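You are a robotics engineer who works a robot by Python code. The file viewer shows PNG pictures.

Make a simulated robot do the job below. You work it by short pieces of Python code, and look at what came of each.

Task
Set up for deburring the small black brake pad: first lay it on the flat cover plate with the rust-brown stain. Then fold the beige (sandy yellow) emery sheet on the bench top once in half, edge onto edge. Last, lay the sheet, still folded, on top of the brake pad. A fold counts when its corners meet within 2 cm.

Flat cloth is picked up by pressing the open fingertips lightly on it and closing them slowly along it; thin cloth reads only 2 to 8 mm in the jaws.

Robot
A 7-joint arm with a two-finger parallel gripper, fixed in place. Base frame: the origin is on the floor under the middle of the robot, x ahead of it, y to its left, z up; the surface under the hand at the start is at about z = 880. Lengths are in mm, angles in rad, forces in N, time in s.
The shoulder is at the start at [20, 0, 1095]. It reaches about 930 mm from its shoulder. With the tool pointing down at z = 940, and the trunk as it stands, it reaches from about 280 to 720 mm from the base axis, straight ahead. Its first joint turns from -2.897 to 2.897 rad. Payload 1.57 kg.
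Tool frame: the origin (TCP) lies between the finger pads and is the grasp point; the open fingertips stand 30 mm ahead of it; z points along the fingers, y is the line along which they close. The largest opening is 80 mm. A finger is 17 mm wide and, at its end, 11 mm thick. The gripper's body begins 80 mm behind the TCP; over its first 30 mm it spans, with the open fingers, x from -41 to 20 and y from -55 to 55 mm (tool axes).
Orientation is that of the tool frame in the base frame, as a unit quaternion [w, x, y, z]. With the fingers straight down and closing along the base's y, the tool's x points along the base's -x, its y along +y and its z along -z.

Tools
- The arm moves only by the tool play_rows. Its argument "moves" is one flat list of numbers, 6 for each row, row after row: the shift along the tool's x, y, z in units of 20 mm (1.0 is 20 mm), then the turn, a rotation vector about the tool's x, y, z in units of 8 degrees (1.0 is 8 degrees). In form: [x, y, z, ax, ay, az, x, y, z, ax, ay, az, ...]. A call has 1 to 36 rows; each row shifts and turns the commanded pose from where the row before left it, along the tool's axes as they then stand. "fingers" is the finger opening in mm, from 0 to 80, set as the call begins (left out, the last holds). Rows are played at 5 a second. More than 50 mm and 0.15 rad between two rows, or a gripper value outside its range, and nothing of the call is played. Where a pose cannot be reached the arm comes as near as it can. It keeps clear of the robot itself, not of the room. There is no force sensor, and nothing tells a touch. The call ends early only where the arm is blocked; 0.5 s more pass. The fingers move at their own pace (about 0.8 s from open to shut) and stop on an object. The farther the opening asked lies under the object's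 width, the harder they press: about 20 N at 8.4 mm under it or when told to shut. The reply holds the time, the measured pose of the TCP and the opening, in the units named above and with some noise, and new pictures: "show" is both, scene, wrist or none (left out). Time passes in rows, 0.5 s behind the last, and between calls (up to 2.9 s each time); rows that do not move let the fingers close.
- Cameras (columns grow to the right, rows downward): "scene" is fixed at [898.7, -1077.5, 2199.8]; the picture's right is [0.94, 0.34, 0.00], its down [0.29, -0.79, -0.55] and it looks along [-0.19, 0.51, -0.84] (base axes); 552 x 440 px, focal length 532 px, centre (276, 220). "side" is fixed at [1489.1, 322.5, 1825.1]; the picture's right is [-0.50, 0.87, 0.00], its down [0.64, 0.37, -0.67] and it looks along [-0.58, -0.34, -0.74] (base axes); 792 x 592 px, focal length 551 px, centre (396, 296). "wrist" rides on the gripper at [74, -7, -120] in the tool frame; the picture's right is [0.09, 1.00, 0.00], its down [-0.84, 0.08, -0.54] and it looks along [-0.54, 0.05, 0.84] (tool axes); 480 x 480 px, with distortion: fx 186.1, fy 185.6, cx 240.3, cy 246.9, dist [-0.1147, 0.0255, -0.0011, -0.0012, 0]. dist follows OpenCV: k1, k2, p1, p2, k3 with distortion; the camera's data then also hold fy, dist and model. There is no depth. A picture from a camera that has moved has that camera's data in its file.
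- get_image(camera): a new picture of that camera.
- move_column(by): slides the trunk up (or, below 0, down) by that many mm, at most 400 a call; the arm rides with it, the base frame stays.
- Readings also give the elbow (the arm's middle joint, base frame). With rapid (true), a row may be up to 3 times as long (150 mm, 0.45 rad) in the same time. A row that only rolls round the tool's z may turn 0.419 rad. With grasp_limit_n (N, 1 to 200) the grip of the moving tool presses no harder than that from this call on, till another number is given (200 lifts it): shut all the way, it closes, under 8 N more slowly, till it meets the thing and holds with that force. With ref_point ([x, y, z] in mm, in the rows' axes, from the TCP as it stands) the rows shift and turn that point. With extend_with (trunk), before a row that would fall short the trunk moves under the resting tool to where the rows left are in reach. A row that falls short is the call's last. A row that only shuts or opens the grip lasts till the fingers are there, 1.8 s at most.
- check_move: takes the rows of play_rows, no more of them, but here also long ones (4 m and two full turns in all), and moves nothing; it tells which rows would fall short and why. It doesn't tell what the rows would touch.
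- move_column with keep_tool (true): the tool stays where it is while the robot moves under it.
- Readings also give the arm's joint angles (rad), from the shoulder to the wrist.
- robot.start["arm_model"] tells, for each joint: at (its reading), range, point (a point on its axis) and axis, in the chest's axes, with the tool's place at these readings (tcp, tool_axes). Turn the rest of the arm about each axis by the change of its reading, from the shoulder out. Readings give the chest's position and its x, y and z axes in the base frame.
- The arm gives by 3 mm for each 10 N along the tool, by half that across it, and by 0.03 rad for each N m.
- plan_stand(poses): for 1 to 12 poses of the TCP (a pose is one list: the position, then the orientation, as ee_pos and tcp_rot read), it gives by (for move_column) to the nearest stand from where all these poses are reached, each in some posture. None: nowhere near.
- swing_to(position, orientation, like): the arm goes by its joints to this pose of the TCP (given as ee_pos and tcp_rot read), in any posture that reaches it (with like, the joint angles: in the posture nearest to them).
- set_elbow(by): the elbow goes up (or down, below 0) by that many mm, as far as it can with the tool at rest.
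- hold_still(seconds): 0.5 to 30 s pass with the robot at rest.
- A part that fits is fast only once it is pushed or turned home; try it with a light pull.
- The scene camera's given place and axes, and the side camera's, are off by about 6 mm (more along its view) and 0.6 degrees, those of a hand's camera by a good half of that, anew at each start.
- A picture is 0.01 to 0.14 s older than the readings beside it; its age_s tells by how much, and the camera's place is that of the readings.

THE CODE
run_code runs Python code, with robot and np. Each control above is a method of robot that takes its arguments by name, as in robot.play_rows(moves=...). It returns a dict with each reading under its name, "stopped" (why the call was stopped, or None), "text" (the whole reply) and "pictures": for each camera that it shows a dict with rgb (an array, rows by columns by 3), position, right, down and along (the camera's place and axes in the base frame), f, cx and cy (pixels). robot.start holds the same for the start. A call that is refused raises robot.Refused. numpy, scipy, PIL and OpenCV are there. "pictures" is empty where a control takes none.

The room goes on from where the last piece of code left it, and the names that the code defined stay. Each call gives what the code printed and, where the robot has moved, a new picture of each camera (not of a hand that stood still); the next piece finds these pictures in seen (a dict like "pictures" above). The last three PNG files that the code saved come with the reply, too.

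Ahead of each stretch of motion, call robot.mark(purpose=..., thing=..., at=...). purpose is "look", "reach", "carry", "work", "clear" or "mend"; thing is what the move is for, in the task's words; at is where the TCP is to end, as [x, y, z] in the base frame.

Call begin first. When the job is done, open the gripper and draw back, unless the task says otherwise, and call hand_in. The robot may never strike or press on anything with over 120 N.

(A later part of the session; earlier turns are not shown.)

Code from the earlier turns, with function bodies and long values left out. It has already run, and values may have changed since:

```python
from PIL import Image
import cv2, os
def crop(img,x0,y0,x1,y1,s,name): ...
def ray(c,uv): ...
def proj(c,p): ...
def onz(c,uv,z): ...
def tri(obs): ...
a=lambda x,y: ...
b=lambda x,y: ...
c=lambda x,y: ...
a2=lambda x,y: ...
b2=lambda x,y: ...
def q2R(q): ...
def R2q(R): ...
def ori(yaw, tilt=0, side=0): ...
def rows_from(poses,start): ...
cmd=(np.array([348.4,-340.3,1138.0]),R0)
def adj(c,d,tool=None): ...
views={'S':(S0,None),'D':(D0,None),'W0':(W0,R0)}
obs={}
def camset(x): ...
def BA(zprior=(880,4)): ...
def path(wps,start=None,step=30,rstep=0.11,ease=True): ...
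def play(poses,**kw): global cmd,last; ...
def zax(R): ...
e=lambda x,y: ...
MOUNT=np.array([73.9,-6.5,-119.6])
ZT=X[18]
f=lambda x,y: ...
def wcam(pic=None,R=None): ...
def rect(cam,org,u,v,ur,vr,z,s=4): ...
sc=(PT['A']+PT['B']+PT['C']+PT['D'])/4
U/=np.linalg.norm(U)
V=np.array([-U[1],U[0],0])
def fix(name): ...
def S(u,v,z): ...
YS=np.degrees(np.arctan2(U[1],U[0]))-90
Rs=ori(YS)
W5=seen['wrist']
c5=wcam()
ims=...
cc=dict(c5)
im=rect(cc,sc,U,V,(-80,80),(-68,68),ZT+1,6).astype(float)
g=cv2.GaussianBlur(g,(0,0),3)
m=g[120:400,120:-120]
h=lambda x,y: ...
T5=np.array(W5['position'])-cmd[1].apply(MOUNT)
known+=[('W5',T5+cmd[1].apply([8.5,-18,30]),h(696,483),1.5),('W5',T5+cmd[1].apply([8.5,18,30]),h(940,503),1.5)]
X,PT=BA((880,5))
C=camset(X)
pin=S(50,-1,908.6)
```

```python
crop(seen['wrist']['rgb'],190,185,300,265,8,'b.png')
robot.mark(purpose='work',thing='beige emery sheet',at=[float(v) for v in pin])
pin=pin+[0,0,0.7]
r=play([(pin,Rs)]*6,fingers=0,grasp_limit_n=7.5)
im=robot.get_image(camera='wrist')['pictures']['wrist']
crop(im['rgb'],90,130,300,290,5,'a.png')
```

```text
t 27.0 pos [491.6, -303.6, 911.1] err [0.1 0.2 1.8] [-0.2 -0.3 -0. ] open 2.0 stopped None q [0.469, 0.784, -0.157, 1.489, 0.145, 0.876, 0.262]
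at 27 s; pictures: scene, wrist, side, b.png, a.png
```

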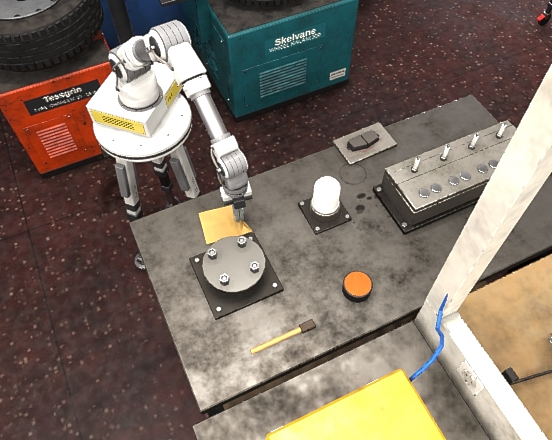

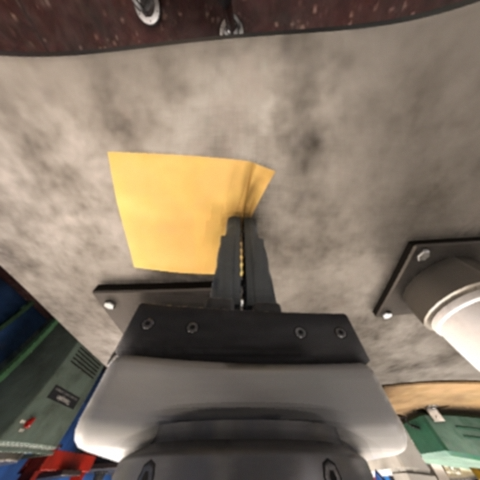

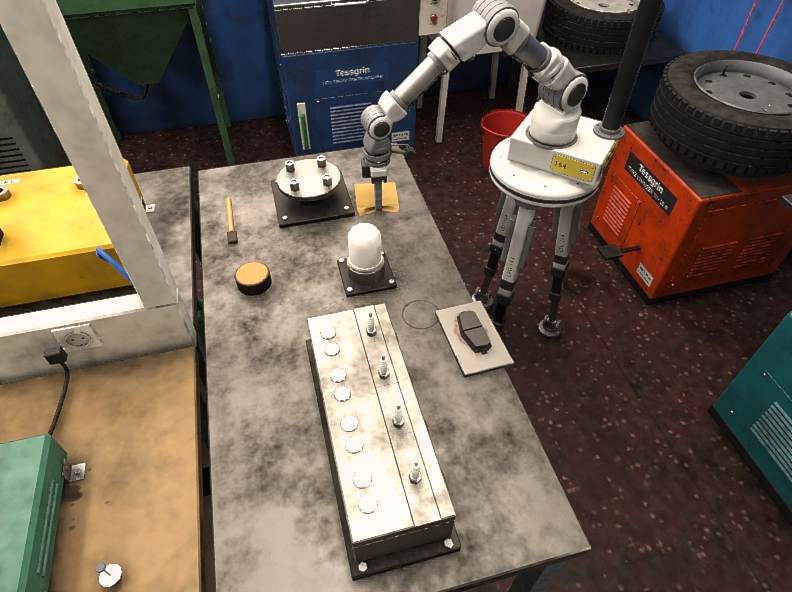

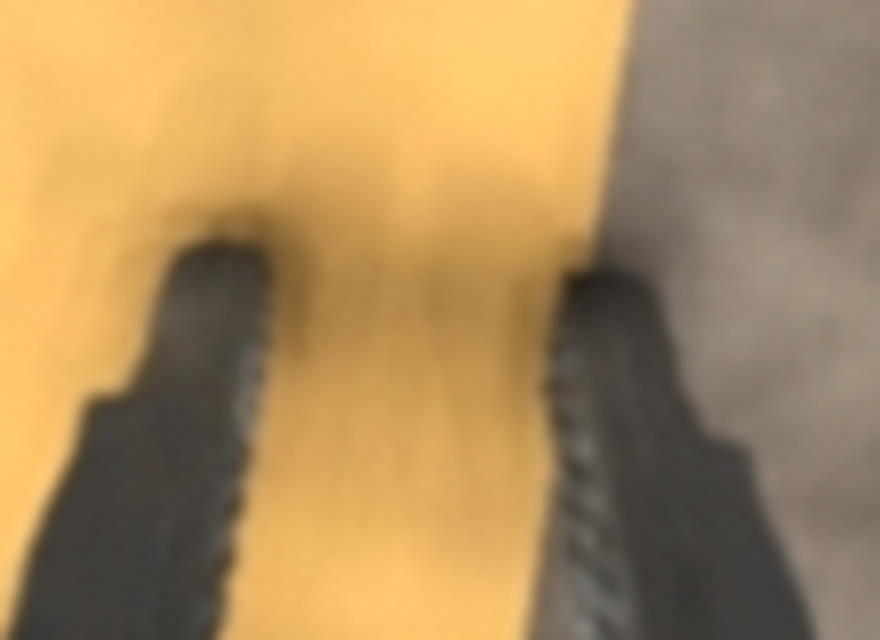

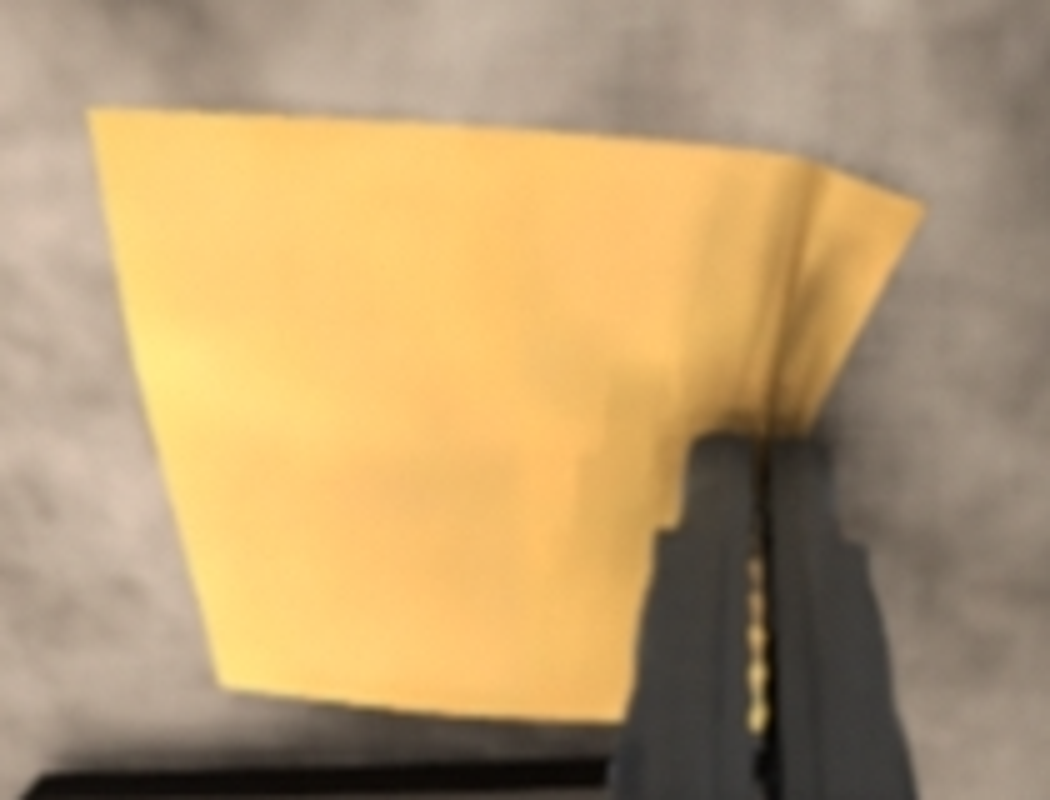

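```python
def uvz(p): return np.array([(p-sc)@U,(p-sc)@V,p[2]])
def sheetviews(name='a.png',z=880,ur=(-110,90),vr=(-85,85),s=2.6):
    ims=[rect(c_,sc,U,V,ur,vr,z,s) for c_ in (wcam(),fix('scene'),fix('side'))]
    out=[]
    for im in ims:
        im=im.copy()
        for u in range(int(np.ceil(ur[0]/20))*20,ur[1],20):
            for v in range(int(np.ceil(vr[0]/20))*20,vr[1],20):
                cv2.circle(im,(int((u-ur[0])*s),int((vr[1]-v)*s)),3 if (u==0 and v==0) else 1,(0,0,255),-1)
        out.append(im)
    Image.fromarray(np.vstack([np.hstack(out[:2]),np.hstack([out[2],out[2]*0])])).save(name)
sheetviews()
c6=wcam();k=lambda x,y:(90+x/5-.5,130+y/5-.5)
for uv in (k(87,107),k(219,686),k(927,205),k(820,160)): print(uvz(onz(c6,uv,879.5)))
crop(seen['scene']['rgb'],185,190,270,260,10,'b.png');crop(seen['side']['rgb'],340,165,415,225,12,'c.png')
```

```text
[-62.5  55.5 879.5]
[-65.6 -63.1 879.5]
[ 72.4  49.5 879.5]
[ 54.4  54.6 879.5]
at 27 s; pictures: a.png, b.png, c.png
```

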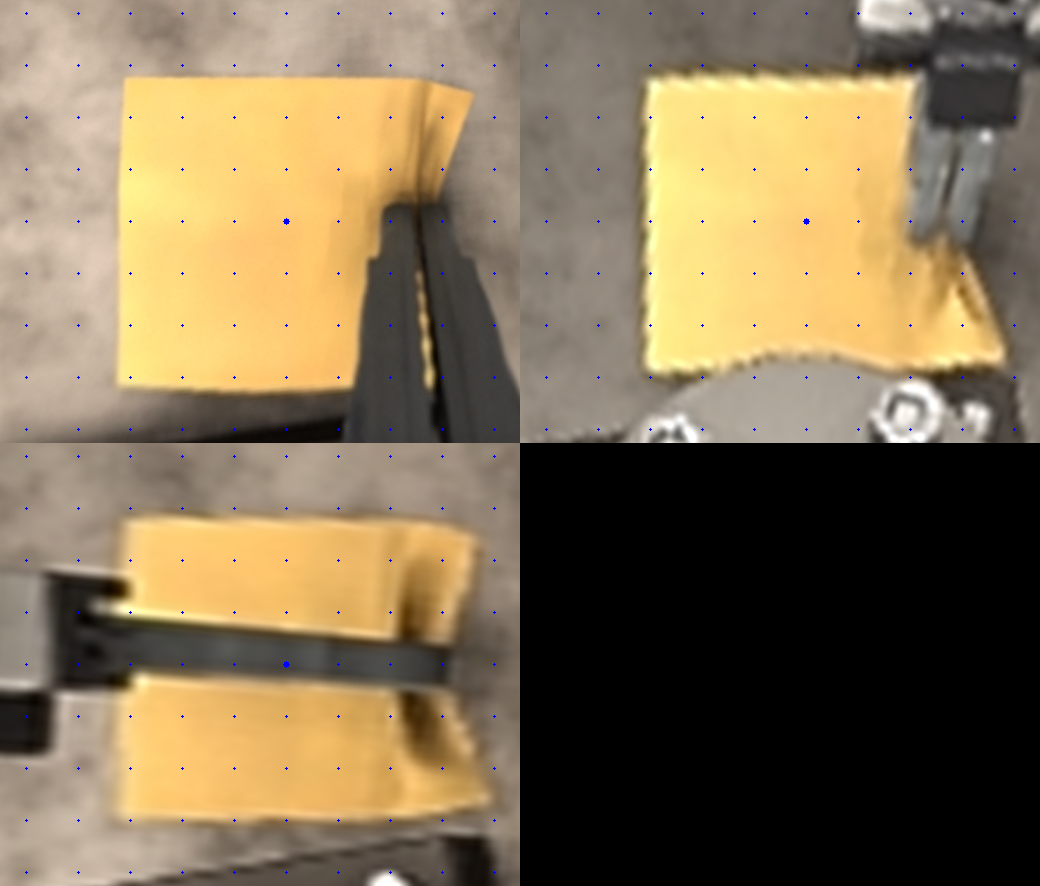

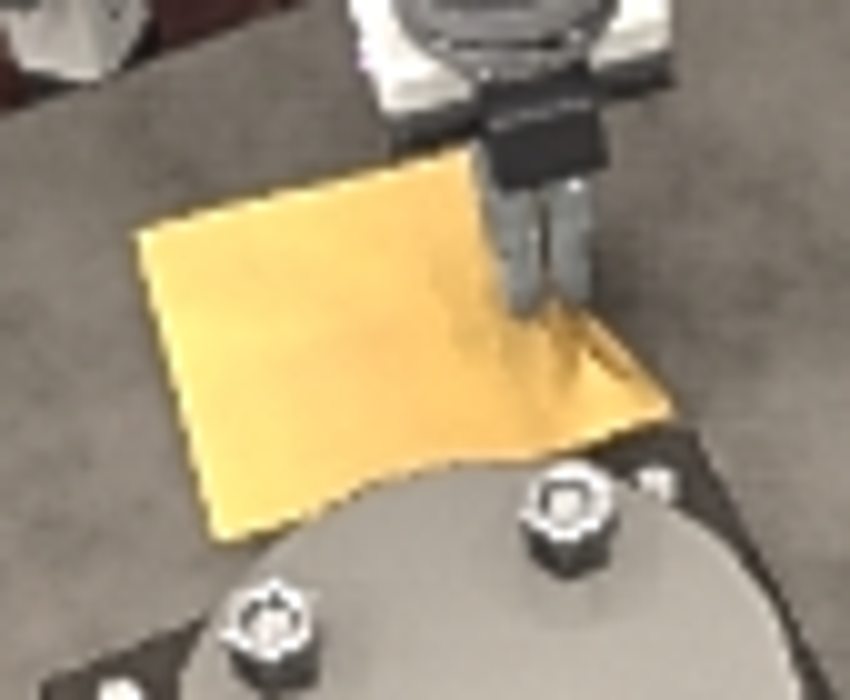

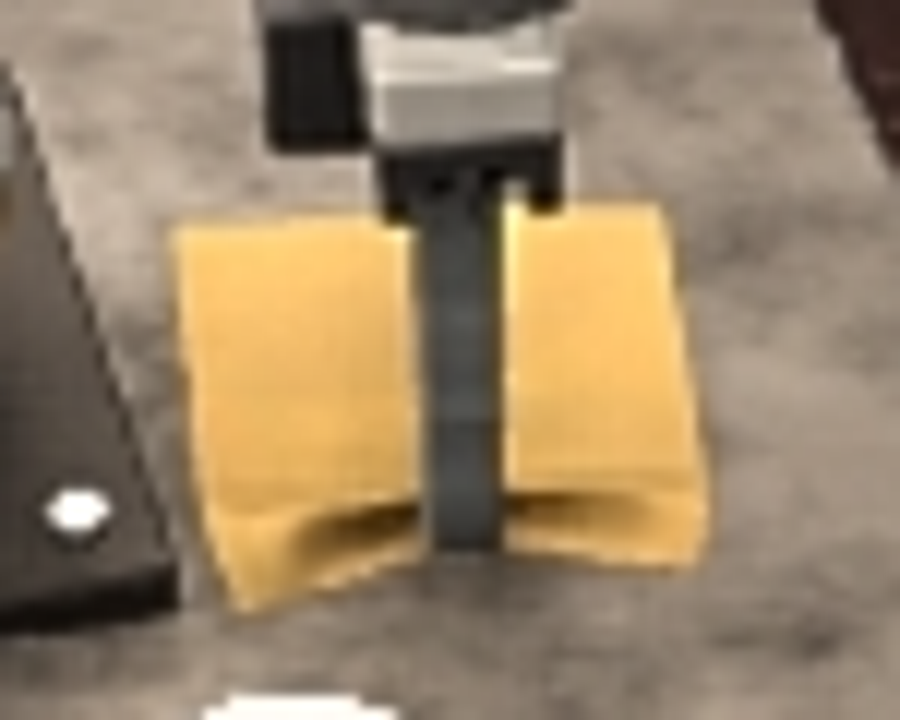

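```python
ZB=880.0
def tp(u,v,h,t,yaw=None):
    R=ori(YS if yaw is None else yaw,0,t);return (S(u,v,ZB+h)-30*zax(R),R)
robot.mark(purpose='work',thing='beige emery sheet',at=[float(v) for v in tp(-42,-3,14,55)[0]])
ps=path([tp(46,-1,14,3),tp(30,-1.5,38,14),tp(2,-2,52,32)],step=11,rstep=.07)
print(len(ps));r=play(ps)
crop(seen['wrist']['rgb'],110,110,370,330,4,'a.png')
crop(seen['scene']['rgb'],175,180,270,260,10,'b.png');crop(seen['side']['rgb'],340,150,415,225,12,'c.png')
```

```text
11
t 29.7 pos [439.7, -343.3, 957.3] err [-1.  -0.8 -0.1] [-0.2  0.1 -0.2] open 2.0 stopped None q [1.049, 0.688, 0.201, 1.635, 0.565, 0.887, -0.333]
at 30 s; pictures: scene, wrist, side, a.png, b.png, c.png
```

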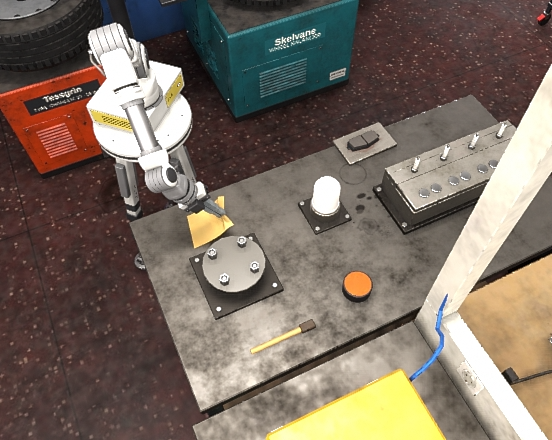

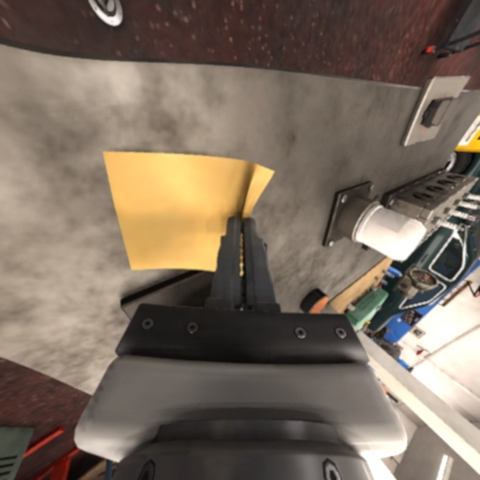

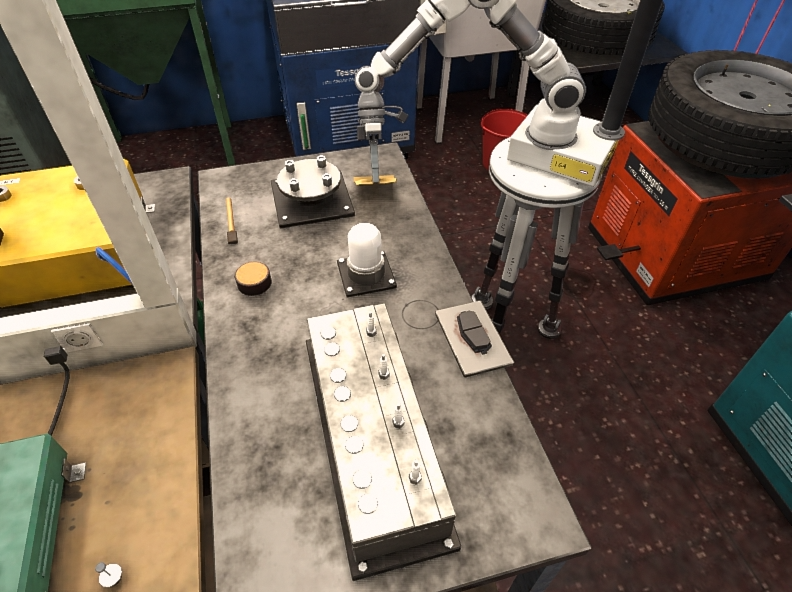

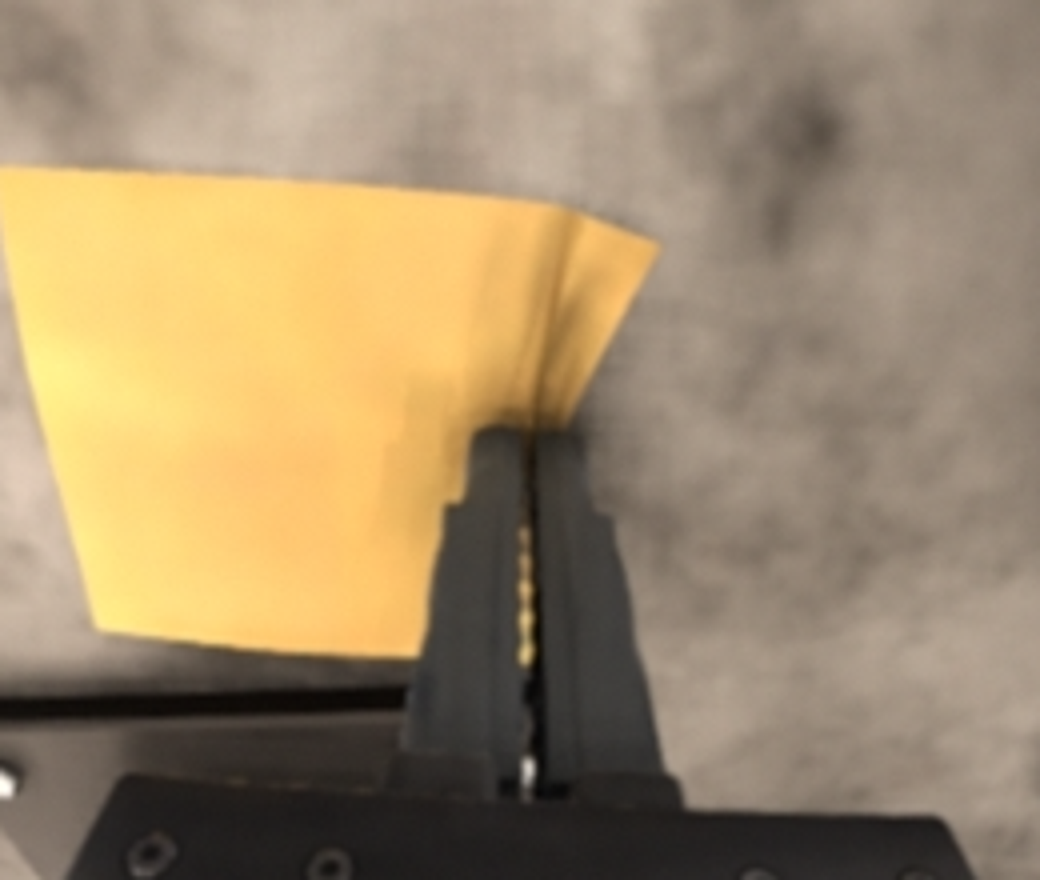

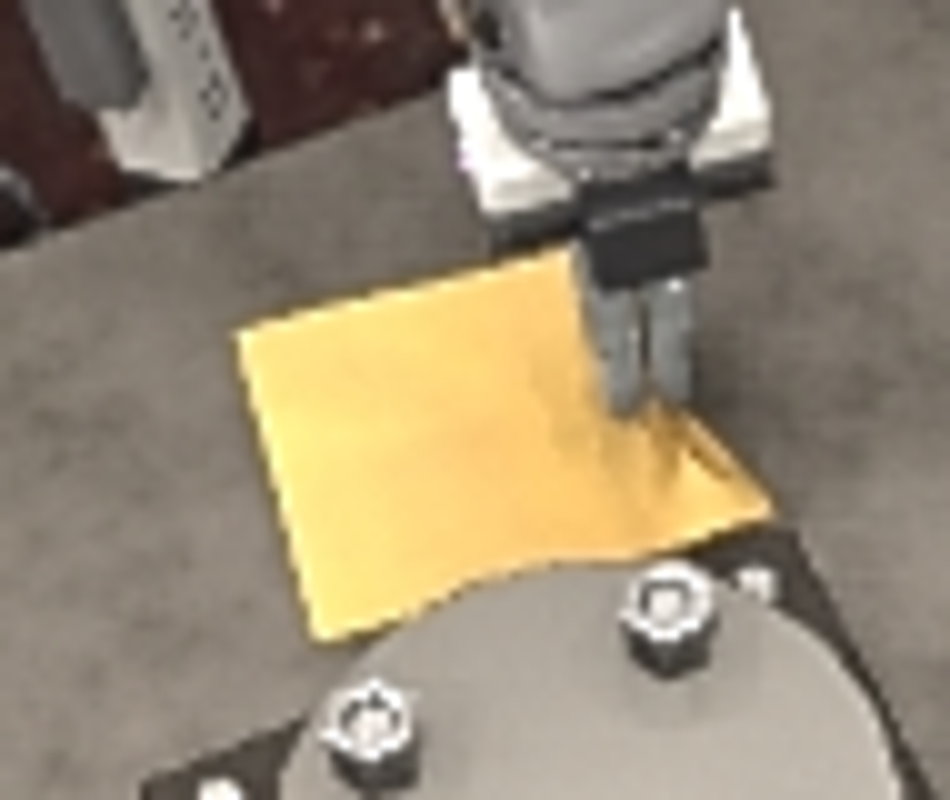

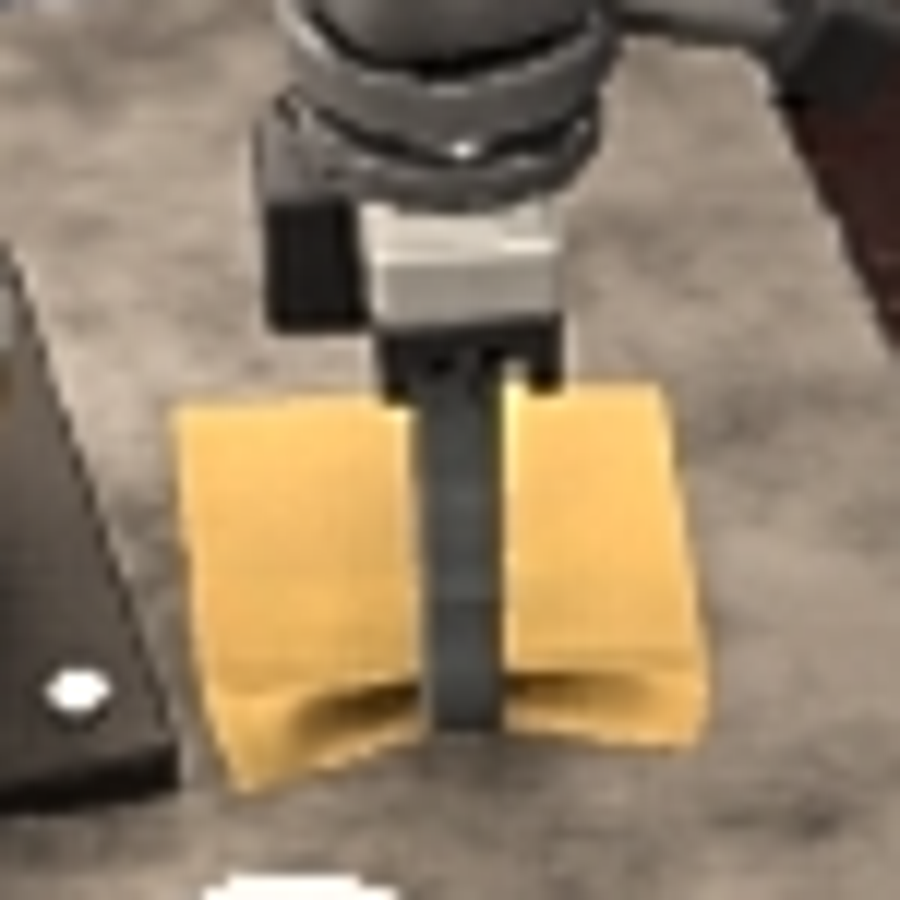

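```python
crop(seen['wrist']['rgb'],90,120,310,310,5,'a.png')
crop(seen['scene']['rgb'],175,180,260,260,10,'b.png');crop(seen['side']['rgb'],340,150,415,205,12,'c.png')
```

```text
at 30 s; pictures: a.png, b.png, c.png
```

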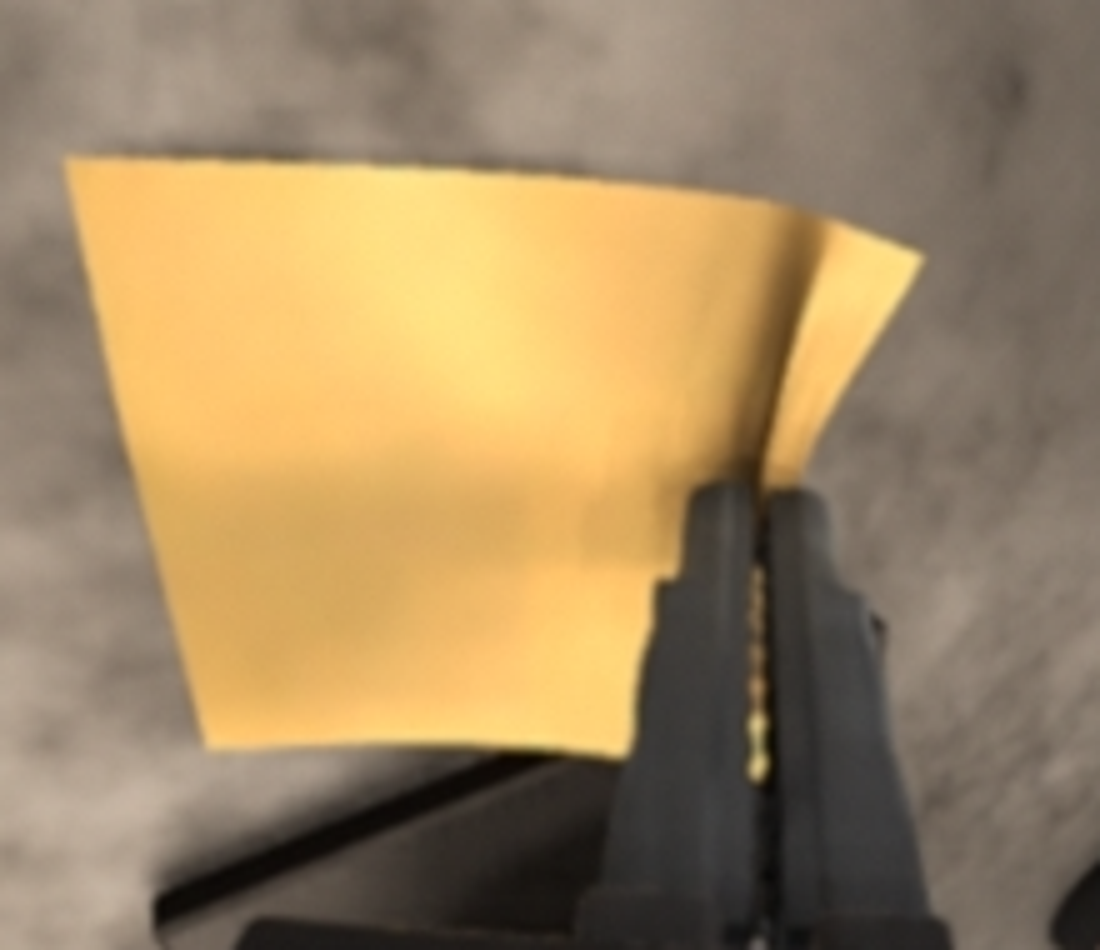

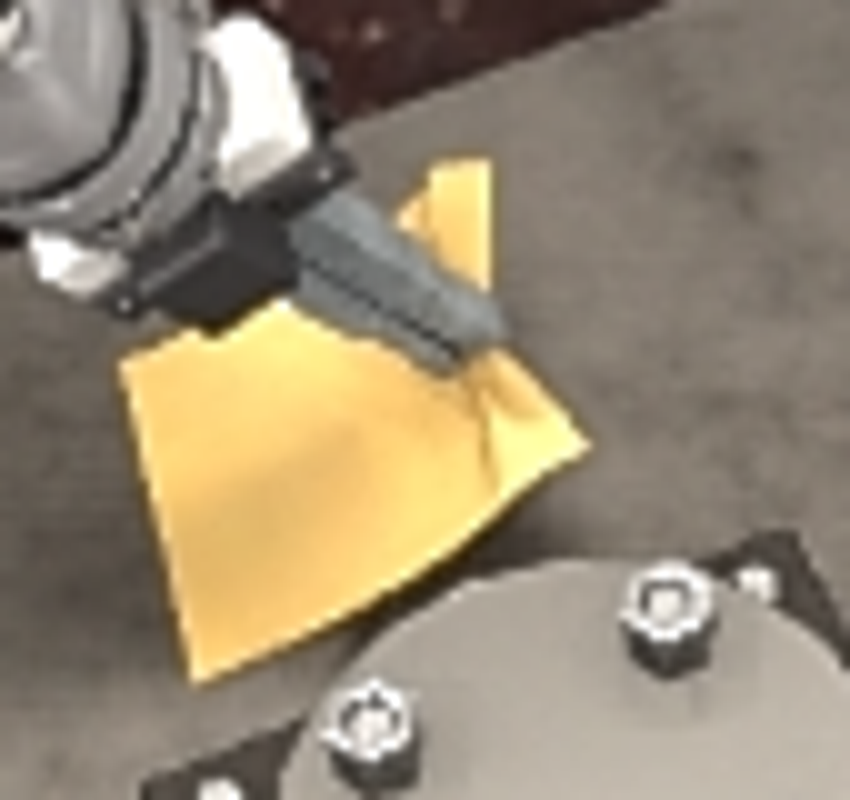

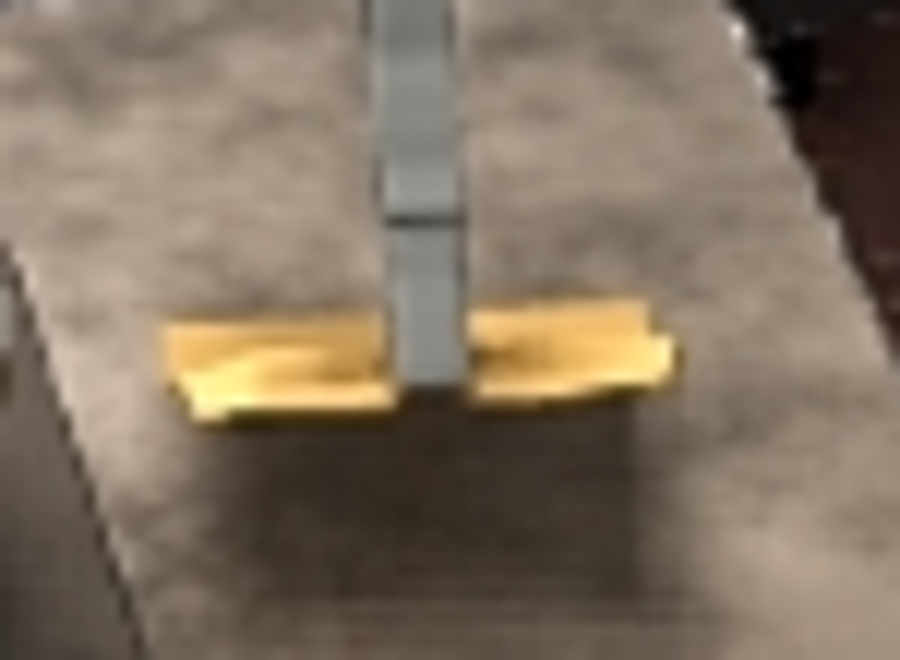

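```python
cw,cs,cd=wcam(),fix('scene'),fix('side')
w_=lambda x,y:(90+x/5-.5,120+y/5-.5);s_=lambda x,y:(175+x/10-.5,180+y/10-.5);d_=lambda x,y:(340+x/12-.5,150+y/12-.5)
for n,o in {'A':[(cw,w_(63,156)),(cs,s_(119,366)),(cd,d_(643,300))],'D':[(cw,w_(205,749)),(cs,s_(194,688)),(cd,d_(162,325))],
 'B':[(cw,w_(926,257)),(cs,s_(492,160)),(cd,d_(668,380))],'C':[(cs,s_(592,445)),(cd,d_(196,420))],'Bk':[(cw,w_(828,217)),(cs,s_(432,162))]}.items():
    p,res=tri(o);print(n,uvz(p),res)
def onv(c,uv,v):
    o,d=ray(c,uv);t=(v-(o-sc)@V)/(d@V);return uvz(o+t*d)
print('near edge',[onv(cw,w_(*p),55).round(0).tolist() for p in [(63,156),(200,159),(350,164),(500,173),(650,186),(770,202),(828,217),(926,257)]])
print('far edge',[onv(cs,s_(*p),-61).round(0).tolist() for p in [(194,688),(280,650),(370,605),(450,550),(510,495),(592,445)]])
print('far edge w',[onv(cw,w_(*p),-61).round(0).tolist() for p in [(205,749),(300,745),(400,743),(500,747),(625,755)]])
```

```text
A [-96.8  55.1 878.5] [array([-0.6,  0.1]), array([-0. , -0.3]), array([-0.2,  0.2])]
D [-98.9 -60.4 878.2] [array([0.3, 0.1]), array([-0.3, -0.2]), array([-0.1,  0.2])]
B [ 21.6  48.2 942.1] [array([ 1. , -0.8]), array([-0.1,  0.2]), array([-0.1,  0. ])]
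C [ 26.  -56.1 942.7] [array([0.1, 0.1]), array([ 0.1, -0.1])]
Bk [  4.2  53.9 939.3] [array([ 2. , -1.1]), array([-0.3,  0.5])]
near edge [[-96.0, 55.0, 878.0], [-78.0, 55.0, 887.0], [-57.0, 55.0, 897.0], [-38.0, 55.0, 910.0], [-20.0, 55.0, 924.0], [-8.0, 55.0, 939.0], [-6.0, 55.0, 951.0], [-10.0, 55.0, 976.0]]
far edge [[-98.0, -61.0, 878.0], [-72.0, -61.0, 886.0], [-44.0, -61.0, 898.0], [-19.0, -61.0, 916.0], [0.0, -61.0, 936.0], [25.0, -61.0, 951.0]]
far edge w [[-99.0, -61.0, 877.0], [-81.0, -61.0, 884.0], [-61.0, -61.0, 892.0], [-42.0, -61.0, 903.0], [-18.0, -61.0, 917.0]]
at 30 s; pictures: none, as the robot has not moved
```

```python
old=np.asarray(seen['wrist']['rgb'],float)
r=robot.hold_still(seconds=2);print(r['opening'],r['time_s'])
new=np.asarray(robot.get_image(camera='wrist')['pictures']['wrist']['rgb'],float)
def ymask(im):
    im=np.asarray(im,float);return (im[...,0]-im[...,2]>60)&(im[...,0]>120)
m0,m1=ymask(old),ymask(new);print(m0.sum(),m1.sum(),(m0^m1).sum())
g=new[...,0]+new[...,1]+new[...,2];mm=g[m1]
g=np.clip((g-np.median(mm))/(mm.std()*3.5)+.5,0,1)*255
crop(np.dstack([g]*3),90,130,290,290,5,'a.png')
```

```text
2.0 31.7
16194 16198 308
at 32 s; pictures: scene, wrist, side, a.png
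```

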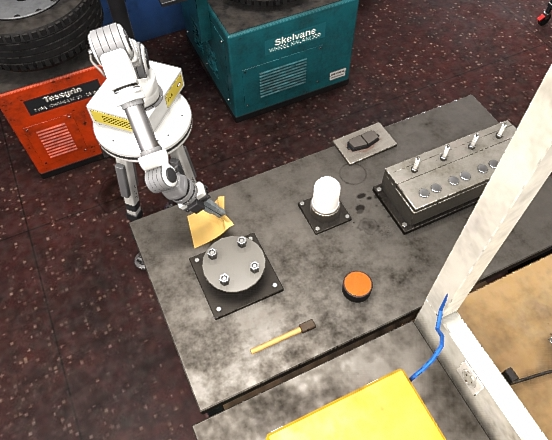

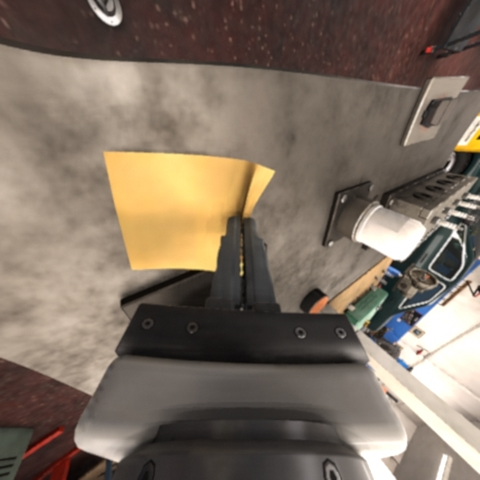

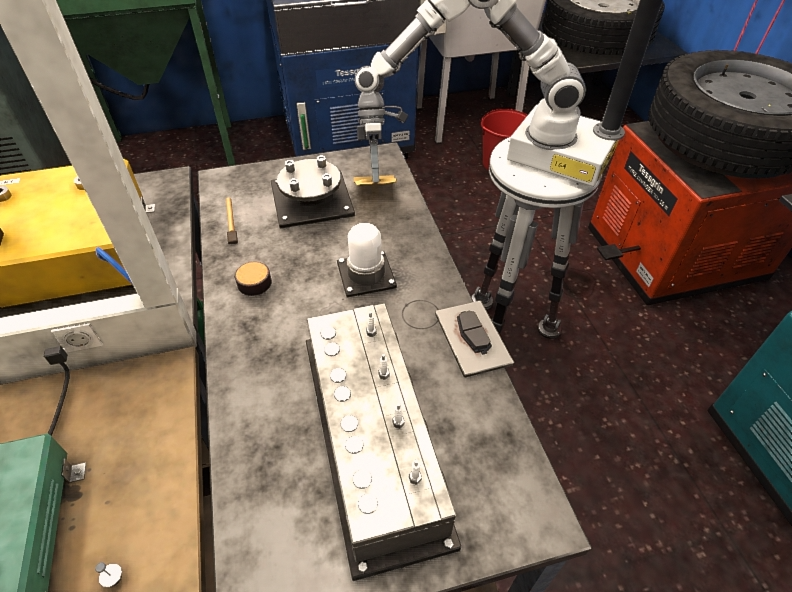

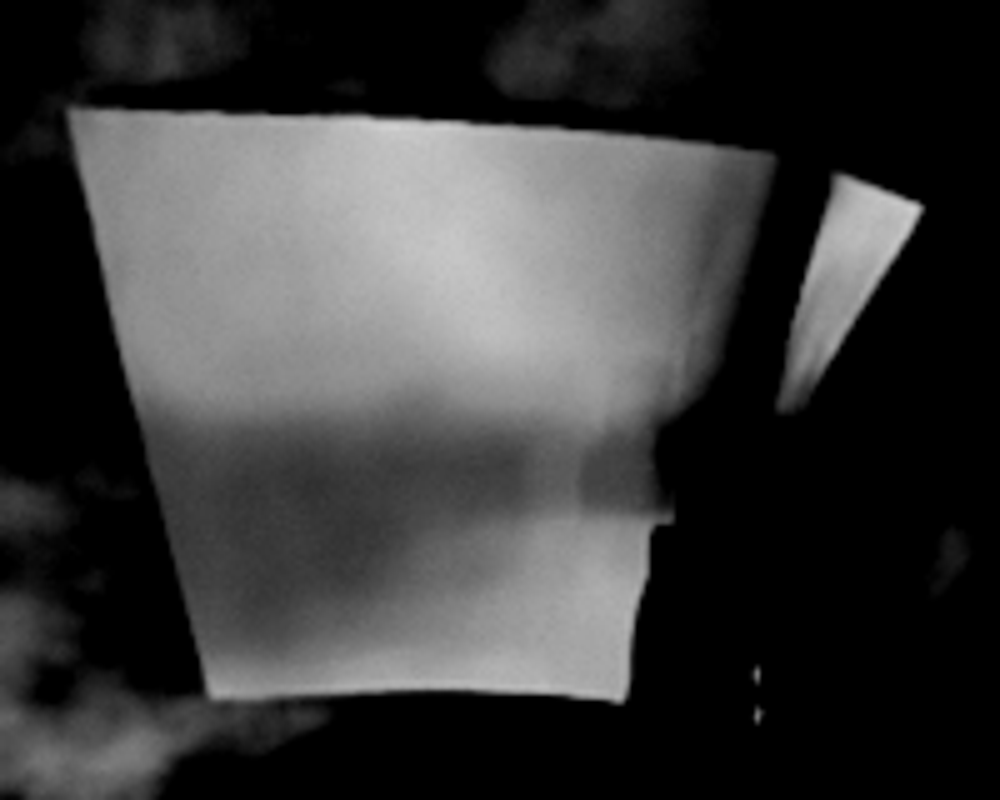

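```python
from scipy.optimize import minimize
import PIL.ImageDraw as ID
NS=14;LS=114.;ds=LS/NS
def nodes(th,g): return g+ds*np.cumsum(np.c_[np.cos(th),np.sin(th)],0)
def sim(traj,Lg=55,mu=.6,kc=.5,off=25,th=None,Nf=None):
    B=Lg**3;kb=B/ds;kn=kb/8
    th=np.full(NS,np.pi) if th is None else th.copy();out=[];prev=None;Nf=np.zeros(NS)
    for (u,hh,t) in traj:
        g=np.array([u,hh]);t0=np.pi+np.radians(t+off)
        if prev is None: prev=nodes(th,g)[:,0]
        for it in range(3):
            def E(x):
                p=nodes(x,g);d=np.diff(x);pen=np.minimum(p[:,1],0);sl=p[:,0]-prev;rt=np.sqrt(sl**2+.003)
                e=.5*kb*(d@d)+.5*kc*kb*(x[0]-t0)**2+ds*p[:,1].sum()+.5*kn*(pen@pen)+mu*(Nf@rt)
                gp=np.c_[mu*Nf*sl/rt,ds+kn*pen];cs_=np.cumsum(gp[::-1],0)[::-1]
                gr=ds*(-np.sin(x)*cs_[:,0]+np.cos(x)*cs_[:,1]);gr[1:]+=kb*d;gr[:-1]-=kb*d;gr[0]+=kc*kb*(x[0]-t0)
                return e/kb,gr/kb
            th=minimize(E,th,jac=True,method='BFGS',options={'gtol':1e-5}).x
            Nf=.4*Nf+.6*(-kn*np.minimum(nodes(th,g)[:,1],0))
        p=nodes(th,g);prev=p[:,0];out.append(np.vstack([g,p]))
    return out
def dens(w,st=2.):
    w=np.array(w,float);o=[w[0]]
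    for a_,b_ in zip(w[:-1],w[1:]):
        n=int(max(np.abs(b_-a_).max()/st,1));o+=list(a_+(b_-a_)*np.arange(1,n+1)[:,None]/n)
    return o
def draw(sets,name,ev=6):
    im=Image.new('RGB',(1100,290*((len(sets)+1)//2)),'white');d=ID.Draw(im)
    for i,(lab,o) in enumerate(sets):
        ox,oy=360+550*(i%2),275+290*(i//2);d.text((ox-350,oy-265),lab,fill='black');d.line([(ox-350,oy),(ox+180,oy)],fill='gray')
        for j,p in list(enumerate(o))[::ev]+[(len(o),o[-1])]:
            f_=j/len(o);d.line([(ox+2.2*x,oy-2.2*y) for x,y in p],fill=(int(255*f_),0,int(255*(1-f_))),width=1+(j==len(o)))
    im.save(name)
first=[(50,0,0),(46,14,3),(30,38,14),(1,52,32)]
import time;t0=time.time()
for Lg in (35,45,55,70):
  for off in (10,30):
    for mu in (.4,1.):
        p=sim(dens(first,4),Lg,mu,.5,off)[-1]
        print(Lg,off,mu,p[-1].round(0),np.interp([-79,-59,-41,-19],p[::-1,0],p[::-1,1]))
print('measured -98; 7.5 16.5 26 41',time.time()-t0)
```

```text
35 10 0.4 [-88.  -0.] [-0.   0.   2.8 18.3]
35 10 1.0 [-68.  -0.] [-0. -0. -0.  0.]
35 30 0.4 [-84.  -0.] [-0.  -0.1  0.9 11.1]
35 30 1.0 [-66.  -0.] [-0.  -0.  -0.  -0.1]
45 10 0.4 [-93.  -0.] [ 0.1  2.7  9.8 27.9]
45 10 1.0 [-83.  -0.] [-0.  -0.   0.2  9.1]
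45 30 0.4 [-90.  -0.] [-0.   0.8  5.1 20.5]
45 30 1.0 [-72.  -0.] [-0.  -0.  -0.   1.1]
55 10 0.4 [-97.  -0.] [ 2.9  8.4 16.7 32.9]
55 10 1.0 [-94.  -0.] [ 0.2  3.  10.2 28.4]
55 30 0.4 [-93.  -0.] [ 0.3  2.7  8.9 24.7]
55 30 1.0 [-86.  -0.] [-0.   0.   1.9 13.9]
70 10 0.4 [-99.  -0.] [ 5.7 12.8 21.5 35.7]
70 10 1.0 [-98.  -0.] [ 4.3 10.6 19.2 34.3]
70 30 0.4 [-95.  -0.] [ 2.3  6.7 13.6 28.5]
70 30 1.0 [-92.  -0.] [ 0.3  2.5  8.5 24.2]
measured -98; 7.5 16.5 26 41 2.789588212966919
at 32 s; pictures: none, as the robot has not moved
```

```python
def tuck(u0=0):
    return [(1,52,32),(0,85,45),(-5,113,62),(-20,117,68),(-35,108,66),(-52,92,52),(-60,70,32),(-58,45,12),(-52,22,2),(-50,8,0)]
sets=[]
for Lg,mu,off in ((80,.4,10),(80,1,10),(80,.25,10),(55,.6,20),(30,.6,25),(80,.6,0)):
    o=sim(dens(first+tuck()[1:],2.),Lg,mu,.5,off);n0=len(dens(first,2.))
    sets.append((f'Lg{Lg} mu{mu} off{off} end {o[-1][-1].round(0)}',o[n0:]))
draw(sets,'a.png',7)
for t in (60,68): print(robot.check_move(moves=rows_from([tp(-20,-2,117,t)],cmd))['text'])
```

```text
every row is in reach
every row is in reach
at 32 s; pictures: scene, wrist, side, a.png
```

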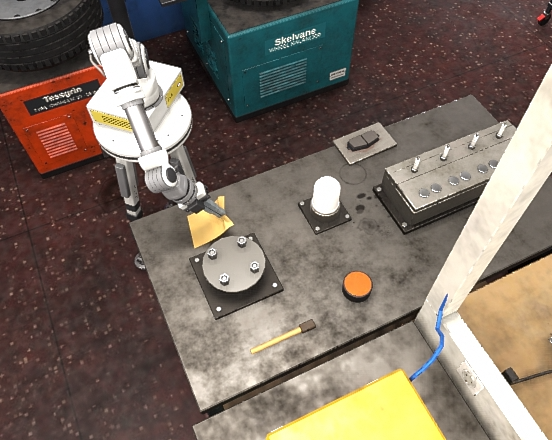

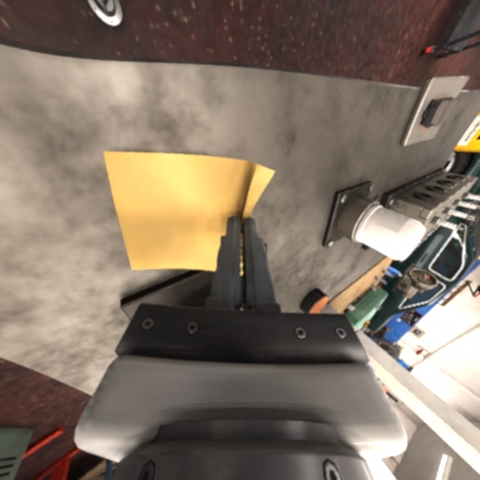

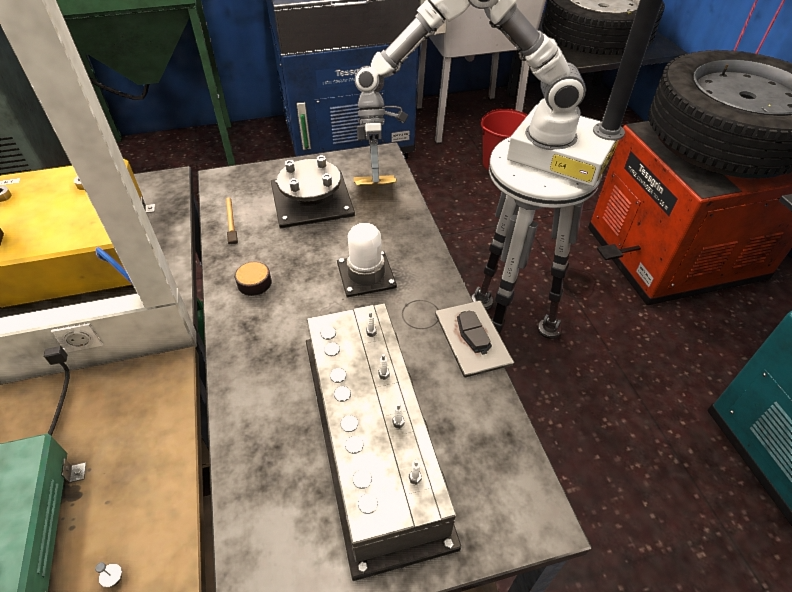

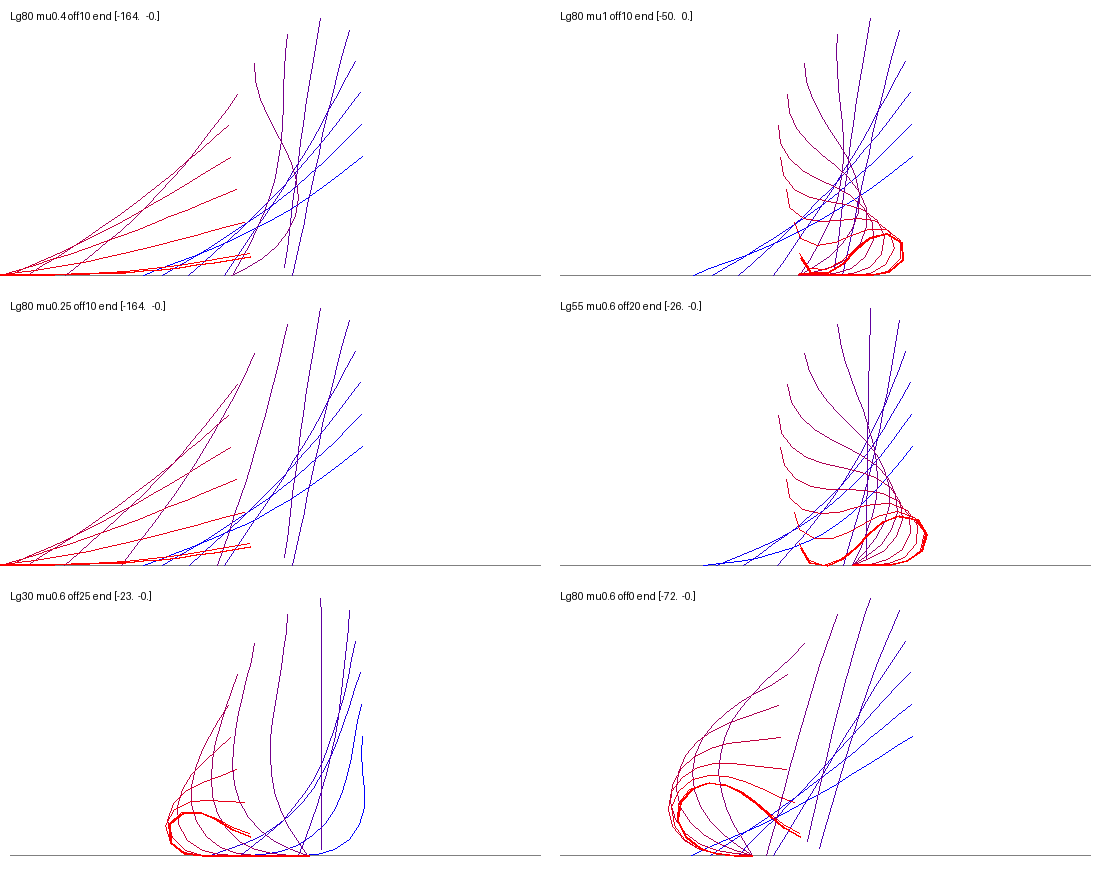

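```python
up_=[(1,52,32),(12,90,52),(22,116,75),(20,121,88)]
dn_=[(20,121,88),(8,112,88),(-4,100,78),(-10,82,58),(-10,60,35),(-6,38,14),(0,20,3),(3,8,0)]
sets=[]
for Lg,mu,off in ((80,.4,10),(80,1,10),(80,.25,10),(55,.6,20),(30,.6,25),(80,.6,0)):
    o=sim(dens(first+up_[1:]+dn_[1:],2.),Lg,mu,.5,off);n0=len(dens(first+up_[1:],2.))
    sets.append((f'Lg{Lg} mu{mu} off{off} end {o[-1][-1].round(0)}',o[n0-1:]))
draw(sets,'a.png',6)
ps=path([tp(u,-2,h_,t) for u,h_,t in up_[1:]],step=16,rstep=.1)
print(len(ps),robot.check_move(moves=rows_from(ps,cmd))['text'])
```

```text
12 every row is in reach
at 32 s; pictures: scene, wrist, side, a.png
```

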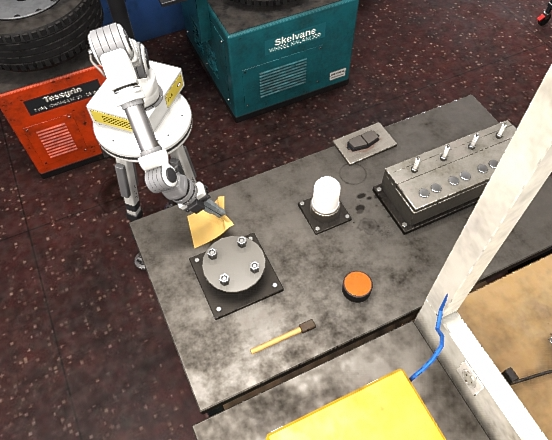

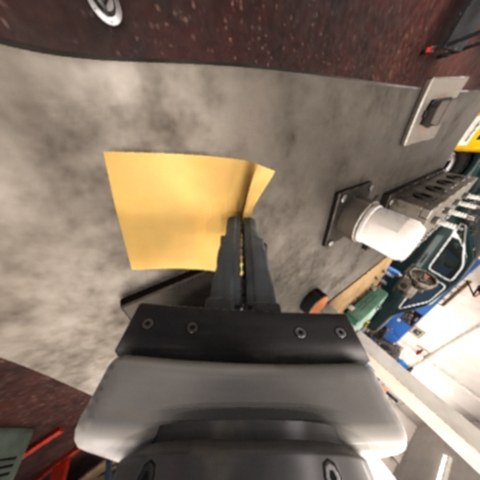

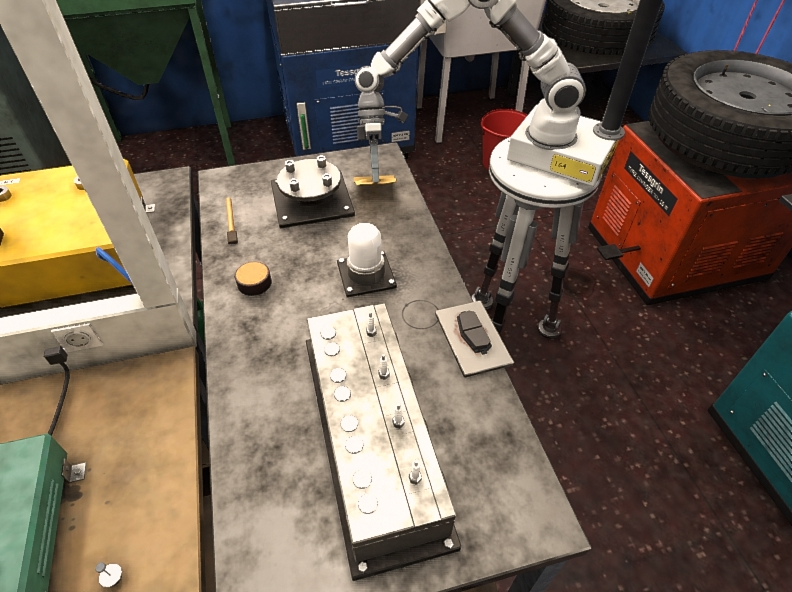

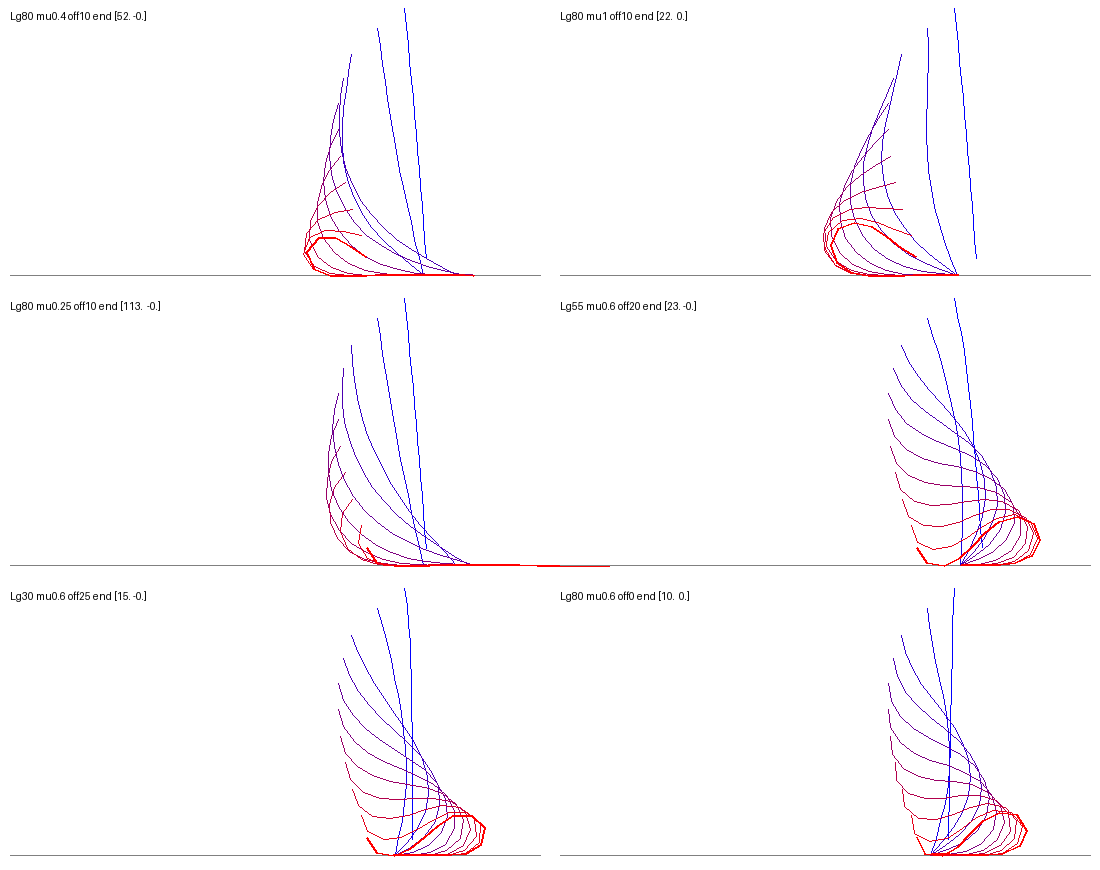

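```python
robot.mark(purpose='work',thing='beige emery sheet',at=[float(v) for v in tp(25,2,119,76)[0]])
ps=path([tp(12,0,88,50),tp(25,2,119,76)],step=16,rstep=.09)
r=play(ps)
def snap():
    return {k:robot.get_image(camera=k)['pictures'][k] for k in ('wrist','scene','side')}
def look3(sn,wb=(70,110,310,320),sb=(175,165,275,265),db=(335,130,425,225)):
    crop(sn['wrist']['rgb'],*wb,4,'a.png');crop(sn['scene']['rgb'],*sb,9,'b.png');crop(sn['side']['rgb'],*db,9,'c.png')
sn=snap();look3(sn)
```

```text
t 34.4 pos [446.4, -332.5, 1005.9] err [ 0.2  1.  -0.4] [ 0.3 -0.  -0.1] open 2.0 stopped None q [1.433, 0.92, 0.513, 1.639, 1.012, 1.189, -0.792]
at 34 s; pictures: scene, wrist, side, a.png, b.png, c.png
```

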